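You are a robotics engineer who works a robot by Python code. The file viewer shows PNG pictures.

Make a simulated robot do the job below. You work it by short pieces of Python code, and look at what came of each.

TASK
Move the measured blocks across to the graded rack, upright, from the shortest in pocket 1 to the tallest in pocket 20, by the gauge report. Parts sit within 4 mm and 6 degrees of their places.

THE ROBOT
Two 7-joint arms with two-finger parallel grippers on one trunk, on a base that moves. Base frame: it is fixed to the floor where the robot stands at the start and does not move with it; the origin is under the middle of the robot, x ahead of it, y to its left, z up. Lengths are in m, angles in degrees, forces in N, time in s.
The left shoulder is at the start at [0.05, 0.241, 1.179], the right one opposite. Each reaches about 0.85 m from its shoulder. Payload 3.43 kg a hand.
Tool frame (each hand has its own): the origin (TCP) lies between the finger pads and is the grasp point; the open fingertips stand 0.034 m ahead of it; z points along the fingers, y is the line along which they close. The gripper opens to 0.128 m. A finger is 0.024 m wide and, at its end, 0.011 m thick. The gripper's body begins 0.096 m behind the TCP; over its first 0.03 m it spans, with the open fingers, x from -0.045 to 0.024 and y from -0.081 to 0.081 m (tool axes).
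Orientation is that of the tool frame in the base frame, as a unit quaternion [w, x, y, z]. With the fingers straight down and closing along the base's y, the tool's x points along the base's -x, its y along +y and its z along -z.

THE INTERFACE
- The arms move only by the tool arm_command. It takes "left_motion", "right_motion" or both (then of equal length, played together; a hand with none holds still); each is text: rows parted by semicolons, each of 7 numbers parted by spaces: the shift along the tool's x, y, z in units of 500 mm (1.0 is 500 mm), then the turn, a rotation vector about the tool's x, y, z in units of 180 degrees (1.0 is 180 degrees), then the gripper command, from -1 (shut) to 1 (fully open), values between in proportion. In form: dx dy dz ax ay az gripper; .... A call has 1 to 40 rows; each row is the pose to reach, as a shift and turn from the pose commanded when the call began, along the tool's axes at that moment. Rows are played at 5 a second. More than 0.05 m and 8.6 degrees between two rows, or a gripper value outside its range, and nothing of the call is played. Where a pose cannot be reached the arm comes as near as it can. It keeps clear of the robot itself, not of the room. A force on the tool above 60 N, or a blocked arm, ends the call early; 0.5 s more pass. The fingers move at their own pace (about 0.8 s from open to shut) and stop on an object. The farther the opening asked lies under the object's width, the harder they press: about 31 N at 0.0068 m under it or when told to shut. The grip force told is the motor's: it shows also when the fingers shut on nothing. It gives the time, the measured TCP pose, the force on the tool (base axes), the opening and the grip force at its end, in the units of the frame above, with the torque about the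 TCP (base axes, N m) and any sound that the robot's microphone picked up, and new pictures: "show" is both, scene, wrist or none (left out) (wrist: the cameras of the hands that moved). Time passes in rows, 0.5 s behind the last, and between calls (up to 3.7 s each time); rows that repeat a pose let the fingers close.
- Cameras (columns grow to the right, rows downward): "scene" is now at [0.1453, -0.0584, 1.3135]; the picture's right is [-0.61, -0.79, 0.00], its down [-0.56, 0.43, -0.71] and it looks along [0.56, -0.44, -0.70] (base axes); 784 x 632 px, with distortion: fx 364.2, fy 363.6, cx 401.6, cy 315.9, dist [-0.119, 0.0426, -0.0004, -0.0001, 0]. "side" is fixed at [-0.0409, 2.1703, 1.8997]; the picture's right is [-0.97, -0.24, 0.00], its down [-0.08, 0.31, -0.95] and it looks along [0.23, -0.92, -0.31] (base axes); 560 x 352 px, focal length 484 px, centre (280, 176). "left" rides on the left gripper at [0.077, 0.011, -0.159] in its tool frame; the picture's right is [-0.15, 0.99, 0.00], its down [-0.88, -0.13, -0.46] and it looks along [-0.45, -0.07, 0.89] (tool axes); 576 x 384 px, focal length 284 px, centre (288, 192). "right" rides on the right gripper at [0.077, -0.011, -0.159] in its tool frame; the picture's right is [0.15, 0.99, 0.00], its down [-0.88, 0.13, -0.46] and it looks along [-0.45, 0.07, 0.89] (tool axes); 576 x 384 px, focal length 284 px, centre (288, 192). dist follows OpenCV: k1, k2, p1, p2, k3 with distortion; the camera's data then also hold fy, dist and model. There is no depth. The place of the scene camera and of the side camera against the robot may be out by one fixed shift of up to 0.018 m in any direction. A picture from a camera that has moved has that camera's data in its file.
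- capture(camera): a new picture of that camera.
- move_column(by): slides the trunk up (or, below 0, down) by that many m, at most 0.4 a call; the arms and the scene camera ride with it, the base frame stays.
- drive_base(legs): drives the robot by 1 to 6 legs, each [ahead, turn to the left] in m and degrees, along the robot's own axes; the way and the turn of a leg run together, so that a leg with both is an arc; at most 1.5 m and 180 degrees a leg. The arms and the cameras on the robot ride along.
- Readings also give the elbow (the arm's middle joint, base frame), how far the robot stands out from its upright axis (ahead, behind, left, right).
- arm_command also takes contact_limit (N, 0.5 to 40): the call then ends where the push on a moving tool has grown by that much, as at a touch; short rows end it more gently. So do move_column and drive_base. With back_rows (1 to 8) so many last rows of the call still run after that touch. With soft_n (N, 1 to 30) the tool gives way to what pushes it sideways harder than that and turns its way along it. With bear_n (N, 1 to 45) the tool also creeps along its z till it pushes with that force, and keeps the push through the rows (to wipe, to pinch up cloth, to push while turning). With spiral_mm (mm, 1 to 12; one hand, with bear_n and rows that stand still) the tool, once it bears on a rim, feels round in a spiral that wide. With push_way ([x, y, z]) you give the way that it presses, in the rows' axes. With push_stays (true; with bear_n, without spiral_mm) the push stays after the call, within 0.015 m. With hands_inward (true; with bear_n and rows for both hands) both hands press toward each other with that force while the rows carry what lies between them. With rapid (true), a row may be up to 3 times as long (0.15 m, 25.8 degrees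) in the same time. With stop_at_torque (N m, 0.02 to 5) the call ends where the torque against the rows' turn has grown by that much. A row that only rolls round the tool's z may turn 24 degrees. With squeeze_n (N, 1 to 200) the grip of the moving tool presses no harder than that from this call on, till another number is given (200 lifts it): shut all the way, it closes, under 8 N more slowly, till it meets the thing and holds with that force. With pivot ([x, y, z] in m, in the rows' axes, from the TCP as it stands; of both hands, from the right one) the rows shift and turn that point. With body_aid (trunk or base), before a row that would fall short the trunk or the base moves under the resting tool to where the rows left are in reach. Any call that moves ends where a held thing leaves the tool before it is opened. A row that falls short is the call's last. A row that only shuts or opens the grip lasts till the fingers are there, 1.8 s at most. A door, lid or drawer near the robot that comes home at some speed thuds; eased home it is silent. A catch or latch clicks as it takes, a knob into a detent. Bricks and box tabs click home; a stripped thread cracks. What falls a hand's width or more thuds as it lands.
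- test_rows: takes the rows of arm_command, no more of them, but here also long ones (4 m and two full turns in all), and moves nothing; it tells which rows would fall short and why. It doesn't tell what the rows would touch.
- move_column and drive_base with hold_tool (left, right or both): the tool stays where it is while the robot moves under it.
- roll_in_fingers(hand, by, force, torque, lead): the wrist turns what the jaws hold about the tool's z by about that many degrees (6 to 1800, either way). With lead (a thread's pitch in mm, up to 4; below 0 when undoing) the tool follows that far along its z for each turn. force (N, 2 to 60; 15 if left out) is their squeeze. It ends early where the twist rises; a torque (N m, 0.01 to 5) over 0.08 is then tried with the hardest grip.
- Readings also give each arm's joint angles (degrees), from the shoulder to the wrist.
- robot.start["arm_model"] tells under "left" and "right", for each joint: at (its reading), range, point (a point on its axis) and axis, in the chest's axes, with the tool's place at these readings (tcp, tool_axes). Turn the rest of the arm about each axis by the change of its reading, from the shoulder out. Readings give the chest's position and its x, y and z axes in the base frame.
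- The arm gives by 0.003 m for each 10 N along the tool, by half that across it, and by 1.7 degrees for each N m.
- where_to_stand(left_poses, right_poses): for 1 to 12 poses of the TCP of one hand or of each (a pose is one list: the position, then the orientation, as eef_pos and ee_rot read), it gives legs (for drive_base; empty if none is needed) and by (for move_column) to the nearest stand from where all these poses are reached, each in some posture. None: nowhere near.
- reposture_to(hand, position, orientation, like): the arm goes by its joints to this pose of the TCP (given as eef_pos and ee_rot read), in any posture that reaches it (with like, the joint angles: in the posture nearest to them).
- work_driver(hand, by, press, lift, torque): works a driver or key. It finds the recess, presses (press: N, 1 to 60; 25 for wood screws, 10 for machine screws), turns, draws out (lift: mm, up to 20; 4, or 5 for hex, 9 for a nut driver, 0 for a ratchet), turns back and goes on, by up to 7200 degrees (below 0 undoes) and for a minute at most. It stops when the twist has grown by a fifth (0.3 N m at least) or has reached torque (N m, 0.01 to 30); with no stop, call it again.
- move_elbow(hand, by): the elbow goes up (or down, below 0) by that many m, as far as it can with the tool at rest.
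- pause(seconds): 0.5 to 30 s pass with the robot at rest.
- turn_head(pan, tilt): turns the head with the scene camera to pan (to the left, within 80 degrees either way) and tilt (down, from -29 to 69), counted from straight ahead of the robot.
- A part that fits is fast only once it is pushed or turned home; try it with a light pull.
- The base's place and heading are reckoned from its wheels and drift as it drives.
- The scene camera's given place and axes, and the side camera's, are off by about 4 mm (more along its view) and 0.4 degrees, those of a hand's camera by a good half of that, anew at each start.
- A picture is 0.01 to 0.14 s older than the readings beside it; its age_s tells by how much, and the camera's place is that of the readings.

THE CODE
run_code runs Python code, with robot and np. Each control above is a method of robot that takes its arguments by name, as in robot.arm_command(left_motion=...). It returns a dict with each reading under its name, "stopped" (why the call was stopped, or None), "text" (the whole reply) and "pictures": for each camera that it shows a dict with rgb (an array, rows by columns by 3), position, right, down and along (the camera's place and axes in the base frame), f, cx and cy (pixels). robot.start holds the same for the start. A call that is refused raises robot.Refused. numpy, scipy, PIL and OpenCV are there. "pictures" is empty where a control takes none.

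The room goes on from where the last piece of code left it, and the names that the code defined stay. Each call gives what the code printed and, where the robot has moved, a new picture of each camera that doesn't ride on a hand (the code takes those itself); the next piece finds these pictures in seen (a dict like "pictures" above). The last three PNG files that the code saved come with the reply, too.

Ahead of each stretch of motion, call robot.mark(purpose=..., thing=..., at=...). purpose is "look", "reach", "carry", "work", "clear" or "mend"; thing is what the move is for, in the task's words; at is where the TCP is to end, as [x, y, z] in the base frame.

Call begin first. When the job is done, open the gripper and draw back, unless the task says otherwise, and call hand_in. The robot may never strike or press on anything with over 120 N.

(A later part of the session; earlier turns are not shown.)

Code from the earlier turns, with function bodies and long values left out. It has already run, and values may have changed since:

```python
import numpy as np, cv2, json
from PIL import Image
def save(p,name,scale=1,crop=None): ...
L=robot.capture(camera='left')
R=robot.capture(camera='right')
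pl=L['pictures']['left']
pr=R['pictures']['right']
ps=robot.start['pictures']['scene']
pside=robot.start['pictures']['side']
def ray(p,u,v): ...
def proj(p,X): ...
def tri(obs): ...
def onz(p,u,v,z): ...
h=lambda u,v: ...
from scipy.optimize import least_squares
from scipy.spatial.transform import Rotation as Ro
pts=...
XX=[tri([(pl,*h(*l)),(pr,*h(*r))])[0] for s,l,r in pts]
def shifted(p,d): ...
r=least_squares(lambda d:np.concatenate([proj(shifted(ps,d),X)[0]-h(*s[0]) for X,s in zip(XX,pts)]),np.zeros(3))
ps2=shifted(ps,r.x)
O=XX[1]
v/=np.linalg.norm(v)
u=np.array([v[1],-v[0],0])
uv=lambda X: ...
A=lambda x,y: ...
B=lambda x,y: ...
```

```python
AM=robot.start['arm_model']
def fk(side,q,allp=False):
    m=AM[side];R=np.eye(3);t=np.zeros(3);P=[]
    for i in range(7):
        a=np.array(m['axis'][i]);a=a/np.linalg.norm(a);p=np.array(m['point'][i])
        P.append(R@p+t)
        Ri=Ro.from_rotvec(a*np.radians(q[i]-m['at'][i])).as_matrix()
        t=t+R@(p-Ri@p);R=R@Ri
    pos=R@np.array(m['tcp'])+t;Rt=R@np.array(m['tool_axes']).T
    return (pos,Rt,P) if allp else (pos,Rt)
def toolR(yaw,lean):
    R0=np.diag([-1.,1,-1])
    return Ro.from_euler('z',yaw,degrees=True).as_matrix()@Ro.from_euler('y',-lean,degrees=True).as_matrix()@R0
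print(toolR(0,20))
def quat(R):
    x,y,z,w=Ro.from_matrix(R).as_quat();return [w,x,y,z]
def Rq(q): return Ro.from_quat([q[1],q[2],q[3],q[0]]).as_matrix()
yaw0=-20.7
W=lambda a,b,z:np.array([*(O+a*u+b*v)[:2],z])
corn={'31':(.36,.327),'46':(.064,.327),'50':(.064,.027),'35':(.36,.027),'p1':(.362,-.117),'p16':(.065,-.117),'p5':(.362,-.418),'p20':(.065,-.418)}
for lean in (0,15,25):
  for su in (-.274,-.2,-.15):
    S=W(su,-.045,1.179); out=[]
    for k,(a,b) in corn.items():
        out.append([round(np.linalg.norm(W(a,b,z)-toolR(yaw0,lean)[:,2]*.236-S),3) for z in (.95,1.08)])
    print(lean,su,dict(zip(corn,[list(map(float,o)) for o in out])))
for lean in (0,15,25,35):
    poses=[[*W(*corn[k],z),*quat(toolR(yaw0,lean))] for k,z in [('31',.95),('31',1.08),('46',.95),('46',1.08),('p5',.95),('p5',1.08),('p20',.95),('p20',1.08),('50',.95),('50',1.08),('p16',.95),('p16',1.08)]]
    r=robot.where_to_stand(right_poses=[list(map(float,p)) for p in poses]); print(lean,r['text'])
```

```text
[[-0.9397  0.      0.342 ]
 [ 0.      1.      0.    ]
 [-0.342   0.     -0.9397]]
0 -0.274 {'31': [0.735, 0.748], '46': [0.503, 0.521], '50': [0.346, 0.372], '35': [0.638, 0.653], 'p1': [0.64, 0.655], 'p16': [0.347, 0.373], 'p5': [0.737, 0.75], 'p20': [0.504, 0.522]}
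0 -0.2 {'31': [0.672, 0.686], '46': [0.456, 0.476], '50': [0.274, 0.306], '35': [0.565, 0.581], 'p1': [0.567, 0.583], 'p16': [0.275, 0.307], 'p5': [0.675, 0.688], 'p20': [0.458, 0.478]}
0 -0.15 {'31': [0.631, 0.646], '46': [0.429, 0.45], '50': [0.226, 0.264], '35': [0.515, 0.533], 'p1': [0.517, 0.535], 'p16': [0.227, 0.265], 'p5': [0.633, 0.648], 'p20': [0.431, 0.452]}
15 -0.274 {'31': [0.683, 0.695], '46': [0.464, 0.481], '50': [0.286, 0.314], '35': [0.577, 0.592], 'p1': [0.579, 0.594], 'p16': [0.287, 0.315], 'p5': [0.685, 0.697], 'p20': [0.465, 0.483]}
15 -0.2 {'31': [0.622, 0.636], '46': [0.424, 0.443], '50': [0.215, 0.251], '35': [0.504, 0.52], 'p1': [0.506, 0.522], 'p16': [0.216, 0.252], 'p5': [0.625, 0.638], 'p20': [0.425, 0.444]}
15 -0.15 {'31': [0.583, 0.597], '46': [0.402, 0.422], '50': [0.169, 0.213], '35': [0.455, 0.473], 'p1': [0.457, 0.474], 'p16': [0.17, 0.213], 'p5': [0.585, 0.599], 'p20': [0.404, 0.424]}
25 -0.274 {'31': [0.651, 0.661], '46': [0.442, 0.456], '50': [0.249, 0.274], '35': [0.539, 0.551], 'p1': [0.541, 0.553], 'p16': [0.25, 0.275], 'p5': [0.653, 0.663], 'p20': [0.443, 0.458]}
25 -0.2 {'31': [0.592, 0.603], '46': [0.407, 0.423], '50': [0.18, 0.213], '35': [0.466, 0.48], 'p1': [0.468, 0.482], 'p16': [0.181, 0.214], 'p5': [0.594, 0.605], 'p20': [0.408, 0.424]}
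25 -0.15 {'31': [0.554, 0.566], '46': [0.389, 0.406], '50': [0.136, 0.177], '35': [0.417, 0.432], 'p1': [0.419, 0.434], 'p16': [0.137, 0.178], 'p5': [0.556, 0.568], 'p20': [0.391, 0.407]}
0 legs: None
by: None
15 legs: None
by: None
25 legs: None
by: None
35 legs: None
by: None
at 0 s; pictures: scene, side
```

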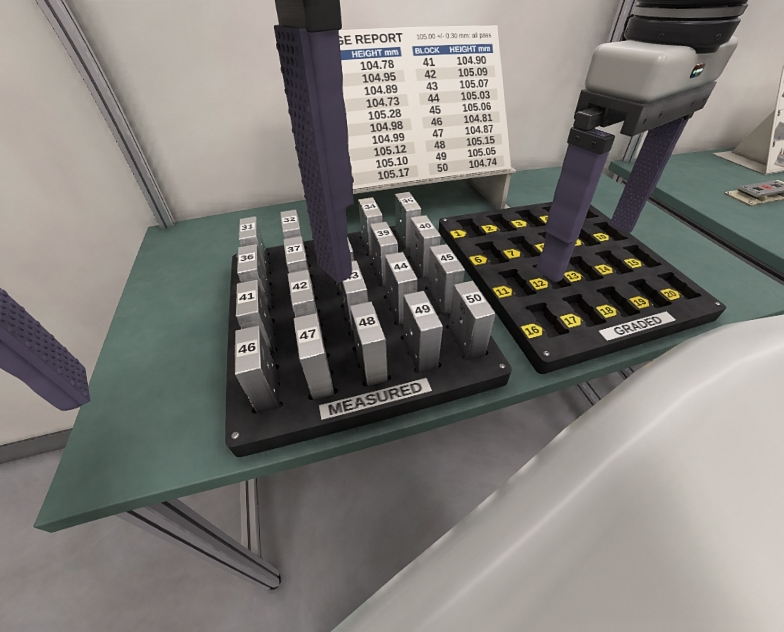

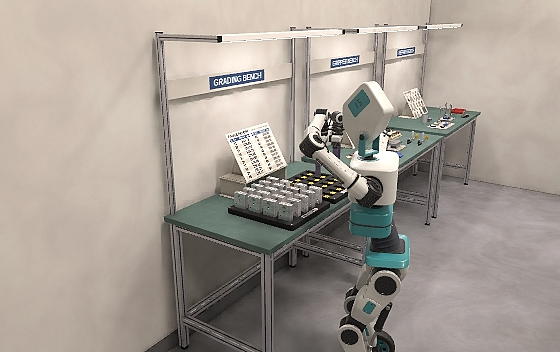

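```python
H=dict(zip(range(31,51),[104.78,104.95,104.89,104.73,105.28,104.98,104.99,105.12,105.10,105.17,104.90,105.09,105.07,105.03,105.06,104.81,104.87,105.15,105.05,104.74]))
order=sorted(H,key=H.get);print(order)
suv=lambda b:(.064+.099*(3-(b-31)//5),.327-.075*((b-31)%5))
duv=lambda p:(.065+.099*(3-(p-1)//5),-.117-.075*((p-1)%5))
# reach limits of wrist
for e in (2,20,30,40,130,135,144):
    q=np.array(AM['right']['at']);q[3]=e;P=fk('right',q,True)[2];print(e,round(np.linalg.norm(P[5]-P[1]),3),end='; ')
print()
def dist(S,a,b,z,lean):
    w=np.array([a-.236*np.sin(np.radians(lean)),b,z+.236*np.cos(np.radians(lean))]);return np.linalg.norm(w-S)
for su in (-.274,-.22,-.2,-.18,-.16):
  for sv in (.025,-.01,-.045):
    S=np.array([su,sv,1.2]);res={}
    for p,b in enumerate(order,1):
        ok=[l for l in range(0,51,5) if all(.23<dist(S,*c,z,l)<.585 for c in (suv(b),duv(p)) for z in (.955,1.075))]
        res[b]=f'{ok[0]}-{ok[-1]}' if ok else 'X'
    print(su,sv,' '.join(f'{b}:{r}' for b,r in res.items()))
```

```text
[34, 50, 31, 46, 47, 33, 41, 32, 36, 37, 44, 49, 45, 43, 42, 39, 38, 48, 40, 35]
2 0.611; 20 0.608; 30 0.6; 40 0.587; 130 0.294; 135 0.271; 144 0.227; 
-0.274 0.025 34:20-50 50:X 31:40-50 46:X 47:X 33:20-50 41:5-50 32:30-50 36:25-50 37:45-50 44:0-50 49:0-30 45:0-50 43:0-50 42:20-50 39:0-40 38:0-50 48:0-45 40:0-50 35:15-50
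-0.274 -0.01 34:20-50 50:25-25 31:45-50 46:45-50 47:X 33:25-50 41:0-50 32:35-50 36:20-50 37:35-50 44:0-50 49:0-35 45:0-50 43:0-50 42:10-50 39:0-35 38:0-50 48:0-50 40:0-50 35:15-50
-0.274 -0.045 34:20-50 50:20-30 31:X 46:40-50 47:X 33:30-50 41:0-50 32:40-50 36:25-50 37:25-50 44:0-50 49:0-40 45:0-50 43:0-50 42:5-50 39:0-30 38:5-45 48:0-50 40:0-50 35:20-50
-0.22 0.025 34:10-50 50:X 31:25-50 46:35-50 47:X 33:10-50 41:0-50 32:15-50 36:10-50 37:30-50 44:0-45 49:0-15 45:0-40 43:0-50 42:5-50 39:0-25 38:0-50 48:0-25 40:0-50 35:5-50
-0.22 -0.01 34:5-50 50:10-10 31:30-50 46:30-50 47:50-50 33:10-50 41:0-50 32:20-50 36:5-50 37:20-50 44:0-50 49:0-20 45:0-40 43:0-50 42:0-50 39:0-20 38:0-40 48:0-40 40:0-50 35:5-50
-0.22 -0.045 34:10-50 50:10-15 31:35-50 46:25-50 47:40-50 33:15-50 41:0-50 32:25-50 36:15-50 37:15-50 44:0-45 49:0-25 45:0-45 43:0-50 42:0-50 39:0-15 38:0-25 48:0-50 40:0-50 35:5-50
-0.2 0.025 34:5-50 50:X 31:20-50 46:30-50 47:X 33:5-50 41:0-50 32:10-50 36:10-50 37:25-50 44:0-40 49:0-10 45:0-35 43:0-50 42:0-50 39:0-20 38:0-50 48:0-20 40:0-50 35:0-50
-0.2 -0.01 34:0-50 50:5-5 31:25-50 46:25-50 47:40-50 33:5-50 41:0-50 32:15-50 36:0-50 37:15-50 44:0-40 49:0-15 45:0-35 43:0-50 42:0-50 39:0-15 38:0-30 48:0-35 40:0-50 35:0-50
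-0.2 -0.045 34:5-50 50:5-10 31:30-50 46:20-50 47:30-50 33:10-50 41:0-50 32:20-50 36:10-50 37:10-50 44:0-40 49:0-20 45:0-40 43:0-50 42:0-50 39:0-10 38:0-20 48:0-50 40:0-50 35:0-50
-0.18 0.025 34:0-50 50:X 31:15-50 46:25-50 47:45-50 33:0-50 41:0-50 32:5-50 36:5-50 37:20-50 44:0-30 49:0-5 45:0-25 43:0-45 42:0-50 39:0-15 38:0-45 48:0-15 40:0-50 35:0-50
-0.18 -0.01 34:0-50 50:0-0 31:20-50 46:20-50 47:35-50 33:0-50 41:0-50 32:10-50 36:0-50 37:10-50 44:0-35 49:0-10 45:0-30 43:0-50 42:0-50 39:0-10 38:0-25 48:0-25 40:0-50 35:0-50
-0.18 -0.045 34:0-50 50:0-5 31:25-50 46:15-50 47:25-50 33:5-50 41:0-50 32:15-50 36:5-50 37:5-50 44:0-30 49:0-15 45:0-30 43:0-50 42:0-50 39:0-5 38:0-15 48:0-50 40:0-50 35:0-50
-0.16 0.025 34:0-50 50:X 31:10-50 46:20-50 47:40-50 33:0-50 41:0-50 32:0-50 36:0-50 37:15-50 44:0-25 49:0-0 45:0-20 43:0-40 42:0-50 39:0-10 38:0-40 48:0-10 40:0-50 35:0-50
-0.16 -0.01 34:0-50 50:X 31:15-50 46:15-50 47:30-50 33:0-50 41:0-50 32:5-50 36:0-50 37:5-50 44:0-30 49:0-5 45:0-20 43:0-50 42:0-50 39:0-5 38:0-20 48:0-20 40:0-50 35:0-50
-0.16 -0.045 34:0-50 50:0-0 31:20-50 46:10-50 47:25-50 33:0-50 41:0-50 32:10-50 36:0-50 37:0-50 44:0-25 49:0-10 45:0-25 43:0-50 42:0-50 39:0-0 38:0-10 48:0-45 40:0-50 35:0-50
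at 0 s; pictures: none, as the robot has not moved
```

```python
def rowstr(p0,R0,poses):
    out=[]
    for p,R,g in poses:
        d=R0.T@(np.array(p)-p0)/.5; a=Ro.from_matrix(R0.T@R).as_rotvec()/np.pi
        out.append(' '.join(f'{x:.6f}' for x in (*d,*a,g)))
    return '; '.join(out)
st=robot.start
pR=np.array(st['right_eef_pos']);RR=Rq(st['right_ee_rot']);pL=np.array(st['left_eef_pos']);RL=Rq(st['left_ee_rot'])
park=(np.array([.22,.42,1.12]),toolR(0,0),1)
print(robot.test_rows(left_motion=rowstr(pL,RL,[(np.array([.33,.15,1.18]),toolR(0,0),1),park]))['text'])
shift=.074*u-.065*v; print(shift)
lean={34:15,50:7,31:32,46:22,47:32,33:15,41:15,32:22,36:15,37:15,44:15,49:12,45:15,43:15,42:15,39:5,38:12,48:15,40:15,35:15}
for p,b in enumerate(order,1):
    R=toolR(yaw0,lean[b])
    P=[(W(*c,z)-shift,R,0) for c,z in [(suv(b),1.08),(suv(b),.955),(suv(b),1.08),(duv(p),1.08),(duv(p),.955)]]
    P=[(pR,RR,0)]+P
    r=robot.test_rows(right_motion=rowstr(pR,RR,P),left_motion=rowstr(pL,RL,[park]*len(P)))
    print(p,b,r['text'][:400])
```

```text
left hand would fall short: row 2 (row 2: joint 1, 6 at its end (1 is at the shoulder); short by 0.08 m and 0.0 degrees; another posture of the arm reaches the last pose; with body_aid the robot looks for a place from which the rows are in reach)
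[ 0.0462 -0.087   0.    ]
1 34 left hand would fall short: row 1, 2, 3, 4, 5, 6 (row 1: joint 1, 6 at its end (1 is at the shoulder); short by 0.087 m and 0.0 degrees; another posture of the arm reaches the last pose; with body_aid the robot looks for a place from which the rows are in reach)
2 50 left hand would fall short: row 1, 2, 3, 4, 5, 6 (row 1: joint 1, 6 at its end (1 is at the shoulder); short by 0.087 m and 0.0 degrees; another posture of the arm reaches the last pose; with body_aid the robot looks for a place from which the rows are in reach)
3 31 left hand would fall short: row 1, 2, 3, 4, 5, 6 (row 1: joint 1, 6 at its end (1 is at the shoulder); short by 0.087 m and 0.0 degrees; another posture of the arm reaches the last pose; with body_aid the robot looks for a place from which the rows are in reach)
right hand would fall short: row 2, 3, 4, 5 (row 2: joint 1, 2 at its end (1 is at the shoulder); short by 0.167 m and 11.0 degrees; anot
4 46 left hand would fall short: row 1, 2, 3, 4, 5, 6 (row 1: joint 1, 6 at its end (1 is at the shoulder); short by 0.087 m and 0.0 degrees; another posture of the arm reaches the last pose; with body_aid the robot looks for a place from which the rows are in reach)
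right hand would fall short: row 2, 3, 4, 5 (row 2: joint 2 at its end (1 is at the shoulder); short by 0.137 m and 10.0 degrees; another
5 47 left hand would fall short: row 1, 2, 3, 4, 5, 6 (row 1: joint 1, 6 at its end (1 is at the shoulder); short by 0.087 m and 0.0 degrees; another posture of the arm reaches the last pose; with body_aid the robot looks for a place from which the rows are in reach)
right hand would fall short: row 2, 3, 4, 5 (row 2: joint 2 at its end (1 is at the shoulder); short by 0.074 m and 8.0 degrees; another 
6 33 left hand would fall short: row 1, 2, 3, 4, 5, 6 (row 1: joint 1, 6 at its end (1 is at the shoulder); short by 0.087 m and 0.0 degrees; another posture of the arm reaches the last pose; with body_aid the robot looks for a place from which the rows are in reach)
right hand would fall short: row 2, 3, 4, 5 (row 2: joint 1, 2 at its end (1 is at the shoulder); short by 0.055 m and 3.0 degrees; anoth
7 41 left hand would fall short: row 1, 2, 3, 4, 5, 6 (row 1: joint 1, 6 at its end (1 is at the shoulder); short by 0.087 m and 0.0 degrees; another posture of the arm reaches the last pose; with body_aid the robot looks for a place from which the rows are in reach)
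right hand would fall short: row 2, 3, 4, 5 (row 2: joint 1, 2 at its end (1 is at the shoulder); short by 0.132 m and 8.0 degrees; anoth
8 32 left hand would fall short: row 1, 2, 3, 4, 5, 6 (row 1: joint 1, 6 at its end (1 is at the shoulder); short by 0.087 m and 0.0 degrees; another posture of the arm reaches the last pose; with body_aid the robot looks for a place from which the rows are in reach)
right hand would fall short: row 2, 3, 4, 5 (row 2: joint 1, 2 at its end (1 is at the shoulder); short by 0.108 m and 7.0 degrees; anoth
9 36 left hand would fall short: row 1, 2, 3, 4, 5, 6 (row 1: joint 1, 6 at its end (1 is at the shoulder); short by 0.087 m and 0.0 degrees; another posture of the arm reaches the last pose; with body_aid the robot looks for a place from which the rows are in reach)
right hand would fall short: row 2, 3, 4, 5 (row 2: joint 1, 2 at its end (1 is at the shoulder); short by 0.152 m and 8.0 degrees; anoth
10 37 left hand would fall short: row 1, 2, 3, 4, 5, 6 (row 1: joint 1, 6 at its end (1 is at the shoulder); short by 0.087 m and 0.0 degrees; another posture of the arm reaches the last pose; with body_aid the robot looks for a place from which the rows are in reach)
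right hand would fall short: row 2, 3, 4, 5 (row 2: joint 1, 2 at its end (1 is at the shoulder); short by 0.074 m and 5.0 degrees; anoth
11 44 left hand would fall short: row 1, 2, 3, 4, 5, 6 (row 1: joint 1, 6 at its end (1 is at the shoulder); short by 0.087 m and 0.0 degrees; another posture of the arm reaches the last pose; with body_aid the robot looks for a place from which the rows are in reach)
12 49 left hand would fall short: row 1, 2, 3, 4, 5, 6 (row 1: joint 1, 6 at its end (1 is at the shoulder); short by 0.087 m and 0.0 degrees; another posture of the arm reaches the last pose; with body_aid the robot looks for a place from which the rows are in reach)
13 45 left hand would fall short: row 1, 2, 3, 4, 5, 6 (row 1: joint 1, 6 at its end (1 is at the shoulder); short by 0.087 m and 0.0 degrees; another posture of the arm reaches the last pose; with body_aid the robot looks for a place from which the rows are in reach)
14 43 left hand would fall short: row 1, 2, 3, 4, 5, 6 (row 1: joint 1, 6 at its end (1 is at the shoulder); short by 0.087 m and 0.0 degrees; another posture of the arm reaches the last pose; with body_aid the robot looks for a place from which the rows are in reach)
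15 42 left hand would fall short: row 1, 2, 3, 4, 5, 6 (row 1: joint 1, 6 at its end (1 is at the shoulder); short by 0.087 m and 0.0 degrees; another posture of the arm reaches the last pose; with body_aid the robot looks for a place from which the rows are in reach)
right hand would fall short: row 2, 3, 4 (row 2: joint 1, 2 at its end (1 is at the shoulder); short by 0.055 m and 3.0 degrees; another 
16 39 left hand would fall short: row 1, 2, 3, 4, 5, 6 (row 1: joint 1, 6 at its end (1 is at the shoulder); short by 0.087 m and 0.0 degrees; another posture of the arm reaches the last pose; with body_aid the robot looks for a place from which the rows are in reach)
right hand would fall short: row 5 (row 5: joint 6 at its end (1 is at the shoulder); short by 0.019 m and 0.0 degrees; another posture o
17 38 left hand would fall short: row 1, 2, 3, 4, 5, 6 (row 1: joint 1, 6 at its end (1 is at the shoulder); short by 0.087 m and 0.0 degrees; another posture of the arm reaches the last pose; with body_aid the robot looks for a place from which the rows are in reach)
right hand would fall short: row 2, 3 (row 2: joint 1, 2 at its end (1 is at the shoulder); short by 0.004 m and 0.0 degrees; another pos
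18 48 left hand would fall short: row 1, 2, 3, 4, 5, 6 (row 1: joint 1, 6 at its end (1 is at the shoulder); short by 0.087 m and 0.0 degrees; another posture of the arm reaches the last pose; with body_aid the robot looks for a place from which the rows are in reach)
19 40 left hand would fall short: row 1, 2, 3, 4, 5, 6 (row 1: joint 1, 6 at its end (1 is at the shoulder); short by 0.087 m and 0.0 degrees; another posture of the arm reaches the last pose; with body_aid the robot looks for a place from which the rows are in reach)
20 35 left hand would fall short: row 1, 2, 3, 4, 5, 6 (row 1: joint 1, 6 at its end (1 is at the shoulder); short by 0.087 m and 0.0 degrees; another posture of the arm reaches the last pose; with body_aid the robot looks for a place from which the rows are in reach)
at 0 s; pictures: scene, side
```

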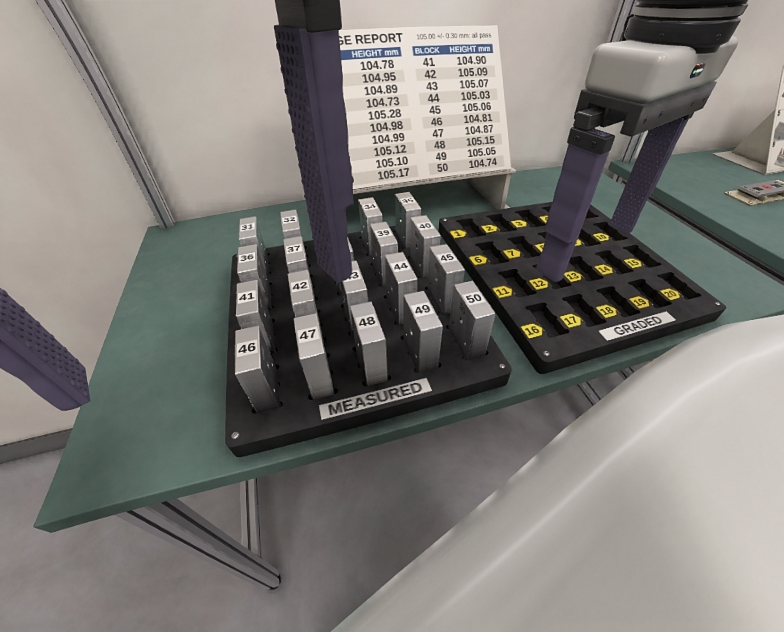

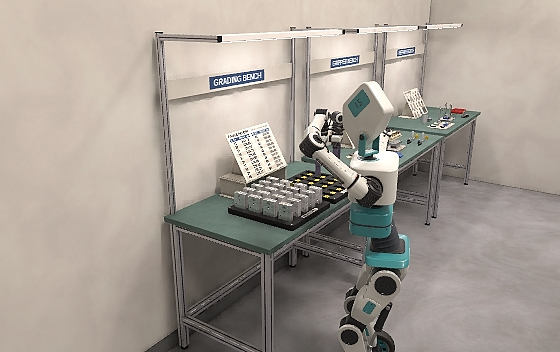

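```python
def zero_model(side):
    m=AM[side];q=np.zeros(7);R=np.eye(3);t=np.zeros(3);P=[];Ax=[]
    for i in range(7):
        a=np.array(m['axis'][i]);a=a/np.linalg.norm(a);p=np.array(m['point'][i])
        P.append(R@p+t);Ax.append(R@a)
        Ri=Ro.from_rotvec(a*np.radians(q[i]-m['at'][i])).as_matrix()
        t=t+R@(p-Ri@p);R=R@Ri
    return np.array(P),np.array(Ax),R@np.array(m['tcp'])+t,R@np.array(m['tool_axes']).T
for s in ('right','left'):
    for x in zero_model(s): print(np.round(x,3))
```

```text
[[ 0.05  -0.177  0.   ]
 [ 0.05  -0.241  0.   ]
 [ 0.05  -0.241 -0.093]
 [ 0.07  -0.241 -0.31 ]
 [ 0.05  -0.241 -0.406]
 [ 0.05  -0.241 -0.61 ]
 [ 0.05  -0.241 -0.665]]
[[ 0. -1.  0.]
 [-1.  0. -0.]
 [ 0.  0. -1.]
 [-0. -1. -0.]
 [-0.  0. -1.]
 [-0. -1. -0.]
 [-0.  0. -1.]]
[ 0.05  -0.241 -0.846]
[[-1.  0. -0.]
 [ 0.  1.  0.]
 [ 0.  0. -1.]]
[[ 0.05   0.177  0.   ]
 [ 0.05   0.241  0.   ]
 [ 0.05   0.241 -0.093]
 [ 0.07   0.241 -0.31 ]
 [ 0.05   0.241 -0.406]
 [ 0.05   0.241 -0.61 ]
 [ 0.05   0.241 -0.665]]
[[ 0. -1.  0.]
 [ 1.  0.  0.]
 [-0. -0.  1.]
 [-0. -1. -0.]
 [ 0. -0.  1.]
 [-0. -1.  0.]
 [ 0. -0.  1.]]
[ 0.05   0.241 -0.846]
[[-1.  0. -0.]
 [ 0.  1.  0.]
 [ 0.  0. -1.]]
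at 0 s; pictures: none, as the robot has not moved
```

```python
RNG=np.array(AM['right']['range']);R00=np.diag([-1.,1,-1])
Ry=lambda a:Ro.from_euler('y',a).as_matrix()
e_=np.array([.02,0,-.31]);f_=np.array([-.02,0,-.3])
_q4=np.radians(np.linspace(8,160,500));_d=np.array([np.linalg.norm(e_+Ry(-a)@f_) for a in _q4])
PSI=np.radians(np.arange(-30,181,4))
def ik_all(pc,Rc):
    # pc, Rc in chest frame ; swivel 0 = elbow down, 90 = out to the right, 180 = up
    w=pc-.236*Rc[:,2]-np.array([.05,-.241,0]);d=np.linalg.norm(w)
    if d>_d[0] or d<_d[-1]: return None
    q4=np.interp(-d,-_d,_q4);wl=e_+Ry(-q4)@f_;n=w/d;nl=wl/np.linalg.norm(wl)
    el=e_-(e_@nl)*nl;el/=np.linalg.norm(el);Bl=np.stack([nl,el,np.cross(nl,el)],1)
    dn=np.array([0,0,-1.]);dn-=dn@n*n;dn/=np.linalg.norm(dn);rt=np.cross(dn,n)
    eg=np.cos(PSI)[:,None]*dn+np.sin(PSI)[:,None]*rt
    Bg=np.stack([np.tile(n,(len(PSI),1)),eg,np.cross(n,eg)],2);Rs=Bg@Bl.T
    q123=-Ro.from_matrix(Rs).as_euler('YXZ',degrees=True)
    q123[:,0]=np.where(q123[:,0]<-128,q123[:,0]+360,q123[:,0])
    Rw=np.transpose(Rs@Ry(-q4),(0,2,1))@Rc@R00.T
    a=-Ro.from_matrix(Rw).as_euler('ZYZ',degrees=True) # q6 negative branch
    Q=np.concatenate([q123,np.full((len(PSI),1),np.degrees(q4)),a],1)
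    return Q,Rs@e_+np.array([.05,-.241,0])
Q,E=ik_all(pR-np.array([0,0,1.1794]),RR);print(np.round(Q[::4],0)); print(fk('right',Q[20])[0],pR)
def chest(su,sv,phi,zc):
    Rb=Ro.from_euler('z',yaw0+phi,degrees=True).as_matrix();c=W(su,sv,zc)-Rb@np.array([.05,-.241,0]);return c,Rb
def marg(st,c,z,l):
    cc,Rb=st;r=ik_all(Rb.T@(W(*c,z)-cc),Rb.T@toolR(yaw0,l))
    if r is None: return -99,None
    Q,E=r;m=np.minimum(Q-RNG[:,0],RNG[:,1]-Q);m[:,3]=np.minimum(Q[:,3]-22,144-Q[:,3]);m[:,1]=np.minimum(m[:,1],88-Q[:,1])
    m=m.min(1);i=m.argmax();return m[i],Q[i]
import warnings;warnings.simplefilter('ignore')
for su,sv,phi,zc in [(su,sv,phi,zc) for su in (-.23,-.2) for sv in (-.04,) for phi in (0,10,20.7) for zc in (1.13,1.18,1.225)]:
    S=chest(su,sv,phi,zc);out=[]
    for p,b in enumerate(order,1):
        best=max((min(marg(S,c,z,l)[0] for c,z in [(suv(b),.958),(suv(b),1.075),(duv(p),.958),(duv(p),1.0 if p<16 else 1.075)]),l) for l in range(0,41,5))
        out.append(f'{b}:{best[0]:.0f}@{best[1]}')
    print(su,sv,phi,zc,' '.join(out))
```

```text
[[  71.    8.   28.  124. -118. -153. -137.]
 [  66.   20.   21.  124. -132. -165. -160.]
 [  61.   33.   15.  124.  170. -170.  134.]
 [  57.   47.   10.  124.  126. -162.   81.]
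 [  54.   61.    5.  124.  117. -150.   63.]
 [  53.   75.   -3.  124.  115. -137.   53.]
 [  99.   88.  -57.  124.  117. -124.   45.]
 [ 210.   77. -175.  124.  121. -111.   37.]
 [ 210.   63.  177.  124.  126.  -99.   29.]
 [ 208.   49.  171.  124.  132.  -88.   20.]
 [ 204.   36.  166.  124.  141.  -78.    9.]
 [ 199.   23.  160.  124.  151.  -70.   -3.]
 [ 193.   10.  154.  124.  164.  -65.  -18.]
 [ 186.   -2.  146.  124.  178.  -63.  -33.]]
[ 0.2635 -0.3913 -0.0456] [ 0.2635 -0.3912  1.1337]
-0.23 -0.04 0 1.13 34:39@30 50:9@10 31:4@40 46:11@25 47:18@40 33:27@25 41:14@30 32:21@40 36:13@40 37:27@40 44:26@5 49:21@0 45:17@0 43:21@35 42:24@40 39:16@0 38:7@5 48:11@30 40:21@40 35:20@40
-0.23 -0.04 0 1.18 34:40@25 50:11@5 31:6@40 46:12@20 47:17@40 33:29@35 41:14@25 32:22@40 36:14@40 37:28@40 44:28@0 49:21@0 45:17@20 43:24@35 42:26@35 39:14@0 38:8@0 48:13@25 40:23@40 35:26@40
-0.23 -0.04 0 1.225 34:41@25 50:12@5 31:6@40 46:12@20 47:16@40 33:30@35 41:14@25 32:22@40 36:14@40 37:28@40 44:27@0 49:21@0 45:20@20 43:27@30 42:26@30 39:16@0 38:9@15 48:16@20 40:25@35 35:29@40
-0.23 -0.04 10 1.13 34:34@20 50:9@10 31:14@40 46:20@25 47:21@40 33:23@40 41:22@40 32:26@40 36:23@40 37:25@40 44:19@0 49:11@0 45:15@25 43:23@35 42:25@40 39:7@5 38:5@25 48:11@30 40:17@40 35:16@40
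-0.23 -0.04 10 1.18 34:35@20 50:11@5 31:16@40 46:20@25 47:21@40 33:26@40 41:23@30 32:31@40 36:23@40 37:29@40 44:18@0 49:11@10 45:16@20 43:25@30 42:30@40 39:8@0 38:7@20 48:12@25 40:21@40 35:21@40
-0.23 -0.04 10 1.225 34:38@40 50:12@5 31:16@40 46:20@25 47:19@40 33:29@35 41:24@25 32:32@40 36:23@40 37:34@40 44:18@0 49:14@10 45:20@20 43:27@30 42:32@40 39:6@10 38:11@15 48:14@25 40:23@40 35:25@40
-0.23 -0.04 20.7 1.13 34:27@40 50:9@10 31:19@40 46:26@35 47:21@40 33:21@40 41:24@40 32:25@40 36:25@40 37:24@40 44:13@30 49:8@15 45:16@25 43:23@35 42:26@40 39:-0@15 38:2@25 48:9@35 40:14@40 35:13@40
-0.23 -0.04 20.7 1.18 34:32@40 50:11@5 31:24@40 46:28@30 47:21@40 33:26@40 41:29@40 32:31@40 36:30@40 37:29@40 44:16@25 49:10@10 45:19@20 43:25@30 42:30@40 39:4@15 38:7@20 48:10@30 40:17@40 35:17@40
-0.23 -0.04 20.7 1.225 34:35@40 50:12@5 31:23@40 46:27@30 47:19@40 33:27@35 41:30@40 32:36@40 36:34@40 37:34@40 44:18@20 49:14@10 45:20@20 43:27@30 42:32@40 39:8@10 38:9@15 48:12@30 40:21@40 35:22@40
-0.2 -0.04 0 1.13 34:37@25 50:11@0 31:8@40 46:12@15 47:18@30 33:27@20 41:14@20 32:24@40 36:14@40 37:26@40 44:24@0 49:17@0 45:12@20 43:19@35 42:24@40 39:10@0 38:4@0 48:9@25 40:17@40 35:18@40
-0.2 -0.04 0 1.18 34:39@20 50:9@0 31:10@40 46:11@15 47:19@30 33:27@15 41:14@20 32:25@40 36:14@40 37:28@40 44:24@0 49:15@0 45:13@20 43:21@30 42:24@35 39:10@0 38:6@15 48:10@20 40:20@40 35:21@40
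-0.2 -0.04 0 1.225 34:39@20 50:10@0 31:9@40 46:12@15 47:18@30 33:28@15 41:14@15 32:25@40 36:14@40 37:28@35 44:23@0 49:16@0 45:17@15 43:24@25 42:26@30 39:10@0 38:8@10 48:13@20 40:22@35 35:25@40
-0.2 -0.04 10 1.13 34:32@15 50:11@0 31:18@40 46:20@20 47:20@35 33:20@35 41:21@40 32:24@40 36:23@40 37:25@40 44:15@0 49:7@0 45:13@20 43:21@30 42:27@40 39:4@5 38:1@20 48:7@30 40:14@40 35:15@40
-0.2 -0.04 10 1.18 34:33@15 50:9@0 31:20@40 46:20@20 47:21@30 33:23@35 41:22@30 32:29@40 36:24@40 37:29@40 44:14@0 49:8@5 45:14@15 43:22@25 42:29@40 39:4@0 38:6@15 48:9@25 40:19@40 35:18@40
-0.2 -0.04 10 1.225 34:36@40 50:10@0 31:19@40 46:20@20 47:20@35 33:26@30 41:23@25 32:34@40 36:24@40 37:33@40 44:16@15 49:12@5 45:18@15 43:25@25 42:32@35 39:4@5 38:9@10 48:11@20 40:19@35 35:22@40
-0.2 -0.04 20.7 1.13 34:26@10 50:11@0 31:26@40 46:23@35 47:20@35 33:20@40 41:23@40 32:25@40 36:26@40 37:25@40 44:11@25 49:7@10 45:13@20 43:19@35 42:24@40 39:-3@15 38:0@25 48:5@35 40:11@40 35:12@40
-0.2 -0.04 20.7 1.18 34:29@40 50:9@0 31:30@40 46:25@30 47:21@30 33:22@35 41:26@40 32:31@40 36:31@40 37:29@40 44:13@20 49:8@5 45:15@15 43:21@30 42:28@40 39:2@10 38:3@15 48:7@30 40:17@40 35:15@40
-0.2 -0.04 20.7 1.225 34:34@40 50:10@0 31:30@40 46:27@25 47:20@35 33:24@35 41:29@35 32:35@40 36:33@40 37:34@40 44:16@15 49:12@5 45:18@15 43:23@25 42:30@35 39:6@5 38:5@15 48:10@25 40:19@40 35:19@40
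at 0 s; pictures: none, as the robot has not moved
```

```python
for pk,l in [((.36,.36,1.14),0),((.36,.38,1.10),0),((.34,.38,1.10),20),((.30,.40,1.08),30),((.40,.38,1.10),30),((.3,.42,1.05),45)]:
    print(pk,l,robot.test_rows(left_motion=rowstr(pL,RL,[(np.array([.36,.15,1.18]),toolR(0,l/2),1),(np.array(pk),toolR(0,l),1)]))['text'][:200])
def tochest(S,p,R):
    cc,Rb=S;return Rb.T@(p-cc)+np.array([0,0,1.1794]),Rb.T@R
S=chest(-.215,-.04,15,1.1794)
for lead in [[((.55,-.45,1.0),45)],[((.5,-.45,.85),60)],[((.35,-.4,.9),40),((.6,-.35,.95),50)],[((.3,-.4,.8),30),((.55,-.35,.85),50)]]:
    P=[(np.array(a),toolR(0,l),0) for a,l in lead]+[(*tochest(S,W(*suv(31),z),toolR(yaw0,35)),0) for z in (1.08,.958)]
    print(lead,robot.test_rows(right_motion=rowstr(pR,RR,P))['text'][:300])
```

```text
(0.36, 0.36, 1.14) 0 every row is in reach
(0.36, 0.38, 1.1) 0 every row is in reach
(0.34, 0.38, 1.1) 20 every row is in reach
(0.3, 0.4, 1.08) 30 every row is in reach
(0.4, 0.38, 1.1) 30 every row is in reach
(0.3, 0.42, 1.05) 45 left hand would fall short: row 2 (row 2: joint 4 at its end (1 is at the shoulder); short by 0.192 m and 14.0 degrees; the last pose is in reach with the trunk moved by -0.1 m; with body_aid the robo
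[((0.55, -0.45, 1.0), 45)] every row is in reach
[((0.5, -0.45, 0.85), 60)] every row is in reach
[((0.35, -0.4, 0.9), 40), ((0.6, -0.35, 0.95), 50)] every row is in reach
[((0.3, -0.4, 0.8), 30), ((0.55, -0.35, 0.85), 50)] every row is in reach
at 0 s; pictures: scene, side
```

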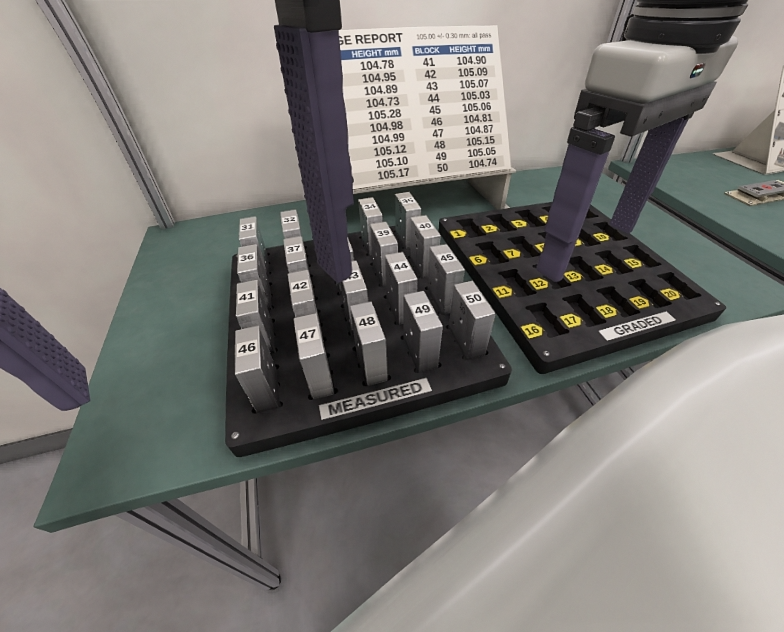

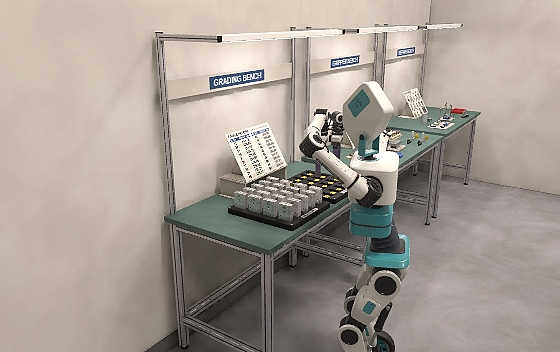

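```python
park=(np.array([.34,.38,1.10]),toolR(0,20),1)
lean={34:25,50:7,31:35,46:27,47:35,33:25,41:25,32:30,36:25,37:25,44:20,49:12,45:18,43:25,42:25,39:10,38:15,48:22,40:25,35:25}
def chain(S,p):
    b=order[p-1];R=toolR(yaw0,lean[b])
    P=[(W(*c,z),R) for c,z in [(suv(b),1.04),(suv(b),.958),(suv(b),1.075),(duv(p),1.075),(duv(p),.958),(duv(p),1.04)]]
    if p<20:
        b=order[p];R=toolR(yaw0,lean[b]);P+=[(W(*suv(b),z),R) for z in (1.04,.958,1.075)]
    return [(*tochest(S,*x),0) for x in P]
import re
for su,sv,phi,zc in [(-.215,-.04,15,1.1794),(-.215,-.04,15,1.22),(-.215,-.04,8,1.22)]:
    S=chest(su,sv,phi,zc);print('---',su,sv,phi,zc)
    for p in range(1,21):
        P=[(np.array([.55,-.45,1.0]),toolR(0,45),0)]+chain(S,p)
        t=robot.test_rows(right_motion=rowstr(pR,RR,P),left_motion=rowstr(pL,RL,[park]*len(P)))['text']
        if 'every' not in t: print(p,order[p-1],t[:200])
```

```text
--- -0.215 -0.04 15 1.1794
17 38 right hand would fall short: row 8 (row 8: joint 4 at its end (1 is at the shoulder); short by 0.242 m and 4.0 degrees; the last pose is in reach with the trunk moved by -0.35 m; with body_aid the rob
--- -0.215 -0.04 15 1.22
17 38 right hand would fall short: row 8, 9 (row 8: joint 4 at its end (1 is at the shoulder); short by 0.289 m and 5.0 degrees; no clear posture reaches the last pose from here; it does with the base -0.1 
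18 48 right hand would fall short: row 5, 6, 7 (row 5: joint 4 at its end (1 is at the shoulder); short by 0.32 m and 0.0 degrees; another posture of the arm reaches the last pose; with body_aid the robot l
--- -0.215 -0.04 8 1.22
17 38 right hand would fall short: row 8 (row 8: joint 4 at its end (1 is at the shoulder); short by 0.278 m and 5.0 degrees; no clear posture reaches the last pose from here; it does with the base -0.1 m a
18 48 right hand would fall short: row 5, 6, 7 (row 5: joint 4 at its end (1 is at the shoulder); short by 0.318 m and 0.0 degrees; another posture of the arm reaches the last pose; with body_aid the robot
at 0 s; pictures: scene, side
```

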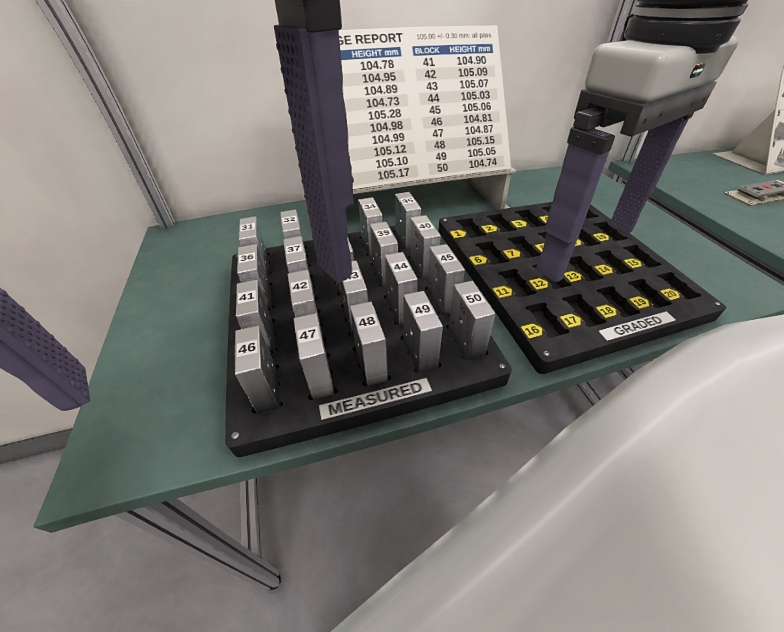

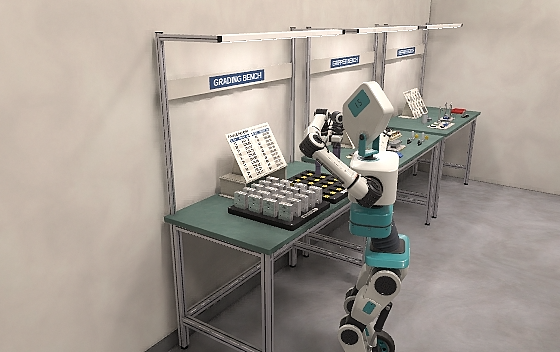

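```python
from scipy.spatial.transform import Slerp
cmd={'left':(pL.copy(),RL.copy()),'right':(pR.copy(),RR.copy())}
last=robot.start; LOG=[]
def play(side,poses,**kw):
    global last
    p0,R0=cmd[side]
    r=robot.arm_command(**{side+'_motion':rowstr(p0,R0,poses)},**kw)
    last=r; LOG.append(r)
    if r['stopped'] is None: cmd[side]=(np.array(poses[-1][0]),poses[-1][1])
    else: cmd[side]=(np.array(r[side+'_eef_pos']),Rq(r[side+'_ee_rot']))
    return r
def rounded(pts,rad):
    pts=[np.array(p,float) for p in pts];out=[pts[0]]
    if np.isscalar(rad): rad=[rad]*len(pts)
    for i in range(1,len(pts)-1):
        a,b,c=pts[i-1:i+2];la,lc=np.linalg.norm(a-b),np.linalg.norm(c-b)
        ra=min(rad[i-1],la*(1 if i==1 else .5));rc=min(rad[i-1],lc*(1 if i==len(pts)-2 else .5))
        s=b+(a-b)/la*ra;e=b+(c-b)/lc*rc
        for t in np.linspace(0,1,15): out.append((1-t)**2*s+2*t*(1-t)*b+t*t*e)
    out.append(pts[-1]);return np.array(out)
def timed(path,vmax=.046,acc=.016,v0=.0,v1=.0,vlim=None):
    s=np.r_[0,np.cumsum(np.linalg.norm(np.diff(path,axis=0),axis=1))];L=s[-1]
    ss=np.linspace(0,L,600);P=np.stack([np.interp(ss,s,path[:,k]) for k in range(3)],1)
    vv=np.full(600,vmax)
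    if vlim: vv=np.minimum(vv,[vlim(p) for p in P])
    vv[0]=min(vv[0],max(v0,.002));vv[-1]=min(vv[-1],max(v1,.002));ds=ss[1]
    for i in range(1,600): vv[i]=min(vv[i],np.sqrt(vv[i-1]**2+2*acc*ds))
    for i in range(598,-1,-1): vv[i]=min(vv[i],np.sqrt(vv[i+1]**2+2*acc*ds))
    T=np.r_[0,np.cumsum(2*ds/(vv[1:]+vv[:-1]))];n=int(np.ceil(T[-1]))
    sk=np.interp(np.arange(1,n+1)*T[-1]/n,T,ss)
    return np.stack([np.interp(sk,ss,P[:,k]) for k in range(3)],1),sk,L
def smooth(t): t=np.clip(t,0,1);return t*t*(3-2*t)
def slerp(Ra,Rb,t): return Ra@Ro.from_rotvec(Ro.from_matrix(Ra.T@Rb).as_rotvec()*t).as_matrix()
P,sk,L=timed(rounded([pL,(.37,.16,1.19),park[0]],.15))
poses=[(p,slerp(RL,park[1],smooth(s/L)),1) for p,s in zip(P,sk)]
print(len(poses),robot.test_rows(left_motion=rowstr(pL,RL,poses))['text'])
robot.mark(purpose='look',thing='gauge report (left hand out of the way)',at=[float(x) for x in park[0]])
r=play('left',poses,show='scene');print(r['text'])
s1=r['pictures']['scene'];save(s1,'a.png',5,(270,10,530,200));save(s1,'b.png',4,(210,180,530,470))
```

```text
13 every row is in reach
t: 3.1
left_eef_pos: [0.341, 0.3816, 1.0987]
left_ee_rot: [0.172, 0.0, 0.985, 0.0]
left_contact_force: [0.7, 0.4, 1.0]
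left_torque: [-0.01, 0.0, -0.01]
left_gripper_width: 0.128
left_finger_force: 0.2
left_joint angles: [117.0, 92.8, -83.5, 130.9, -81.2, 100.5, -140.9]
left_elbow: [0.0513, 0.5523, 1.1846]
right_eef_pos: [0.2634, -0.3912, 1.1337]
right_ee_rot: [0.001, -0.001, 1.0, 0.0]
right_contact_force: [0.8, -0.5, -0.2]
right_torque: [-0.02, -0.02, 0.02]
right_gripper_width: 0.1279
right_finger_force: 0.2
right_joint angles: [29.7, 104.3, 4.3, 123.6, 121.2, -110.2, 35.9]
right_elbow: [0.0264, -0.5423, 1.2558]
left joints allow a turn about the tool's z of: [30.0, -310.0]
trunk travel left (down, up): [-0.35, 0.051]
robot x, y, heading: [0.0006, -0.0, -0.2]
stands out: [0.364, 0.28, 0.614, 0.611]
chest position: [0.0004, -0.0001, 1.1783]
chest axes: [[1.0, 0.0, 0.0], [0.0, 1.0, 0.0], [0.0, 0.0, 1.0]]
head pan, tilt: [-37.8, 44.6]
at 3 s; pictures: scene, side, a.png, b.png
```

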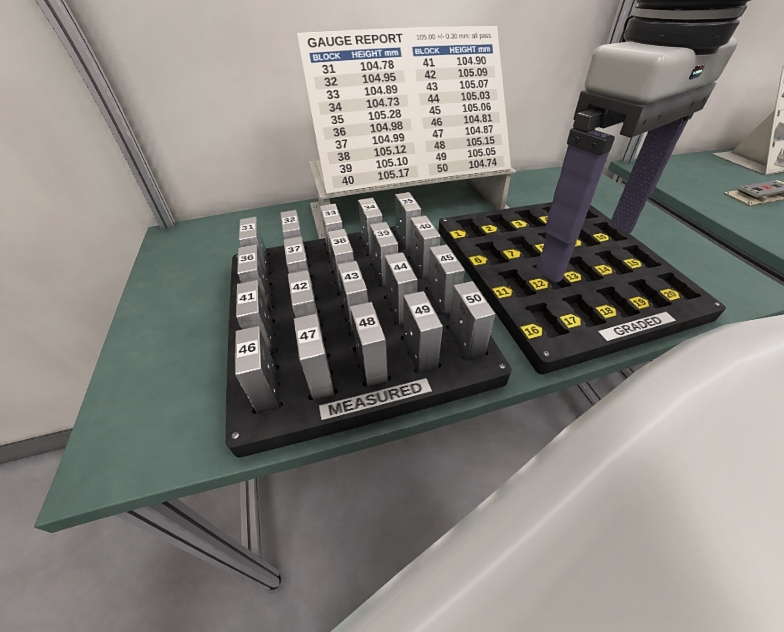

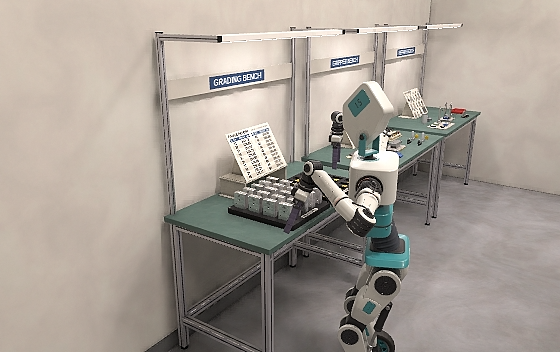

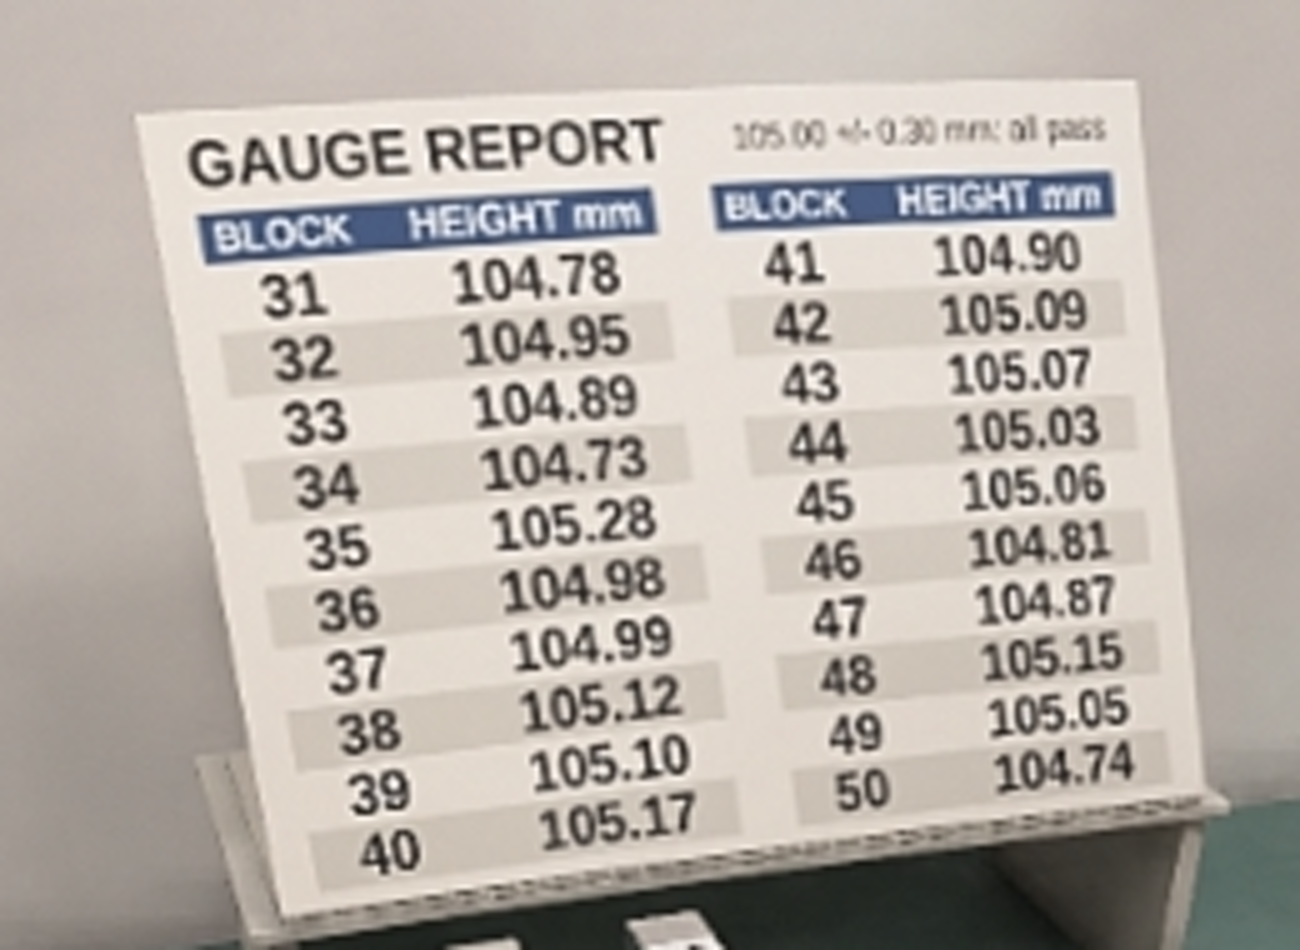

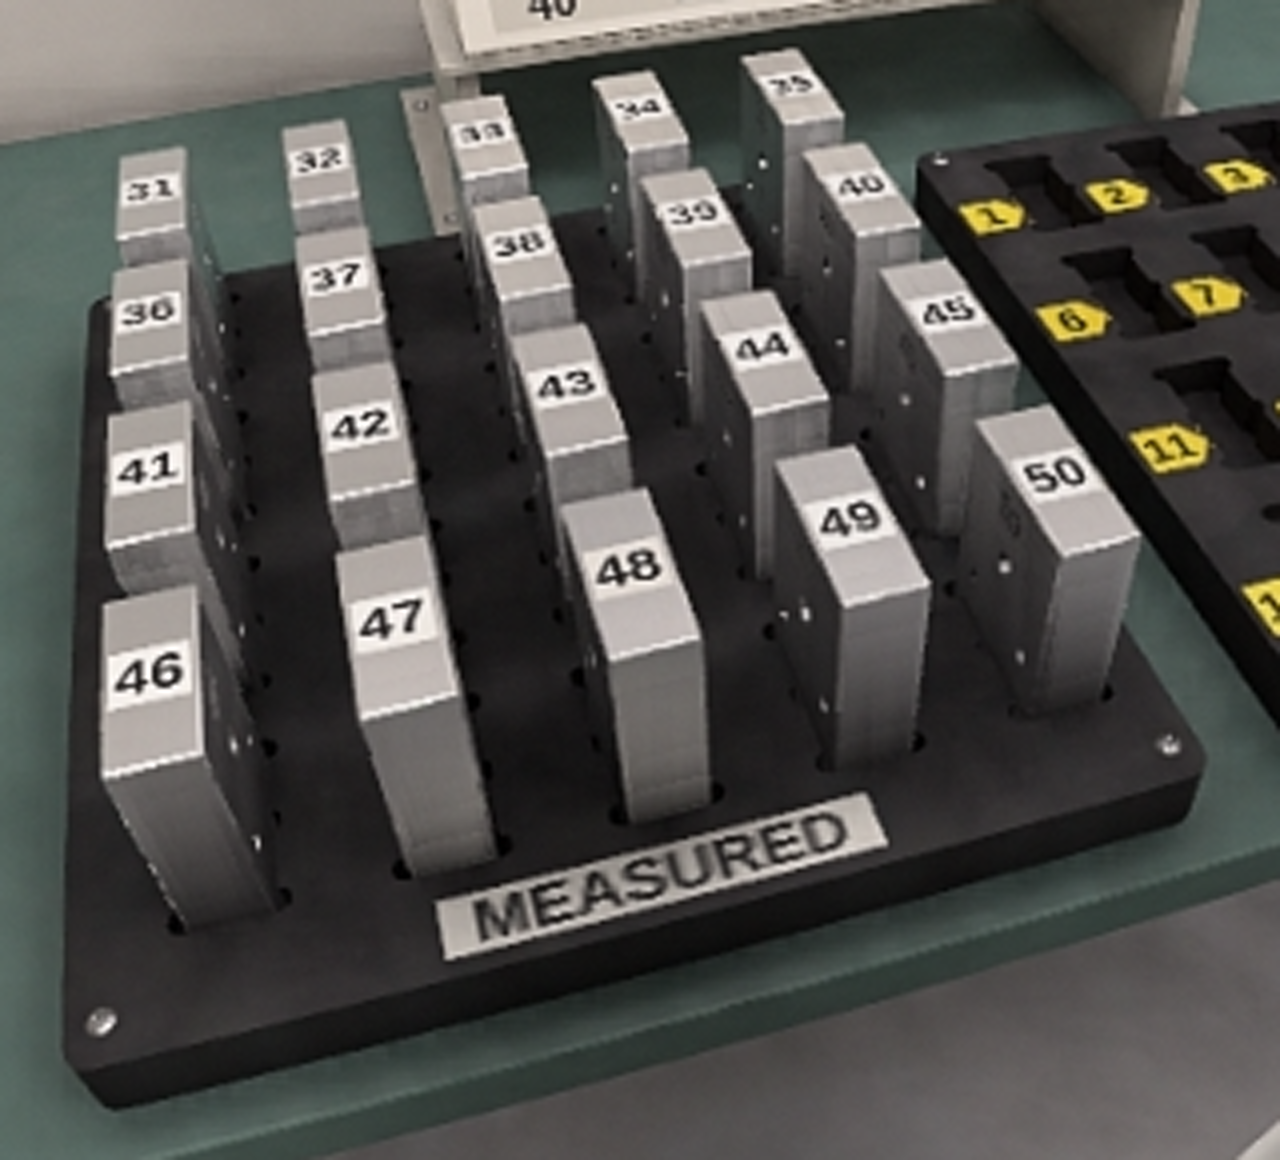

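```python
robot.mark(purpose='reach',thing='measured blocks (stand between the two racks)',at=[0.28,-0.49,1.134])
r=robot.drive_base(legs=[[0,-53.7],[0.096,0],[0,48.2]]);last=r;print(r['text'])
s2=r['pictures']['scene'];r2=robot.capture(camera='right')['pictures']['right'];l2=robot.capture(camera='left')['pictures']['left'];st2=r
save(s2,'a.png',2);save(r2,'r.png',2);save(l2,'l.png',1)
```

```text
t: 9.1
left_eef_pos: [0.4258, 0.28, 1.0974]
left_ee_rot: [0.174, 0.03, 0.984, -0.007]
left_contact_force: [0.3, 0.6, 0.5]
left_torque: [0.03, -0.02, 0.03]
left_gripper_width: 0.128
left_finger_force: 0.0
left_joint angles: [116.8, 92.9, -83.2, 131.1, -81.2, 100.3, -140.8]
left_elbow: [0.1491, 0.4699, 1.1806]
right_eef_pos: [0.2969, -0.4876, 1.1349]
right_ee_rot: [0.0, 0.033, 0.999, 0.0]
right_contact_force: [0.5, 0.3, -0.3]
right_torque: [-0.01, 0.0, -0.02]
right_gripper_width: 0.1279
right_finger_force: 0.0
right_joint angles: [29.8, 104.2, 4.2, 123.6, 121.2, -110.3, 35.9]
right_elbow: [0.0508, -0.6171, 1.2539]
trunk travel left (down, up): [-0.351, 0.05]
robot x, y, heading: [0.0578, -0.0795, -3.7]
stands out: [0.364, 0.28, 0.614, 0.611]
chest position: [0.0615, -0.078, 1.1779]
chest axes: [[0.9978, -0.0668, 0.0], [0.0668, 0.9978, -0.0001], [0.0, 0.0001, 1.0]]
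head pan, tilt: [-37.8, 44.6]
at 9 s; pictures: scene, side, a.png, r.png, l.png
```

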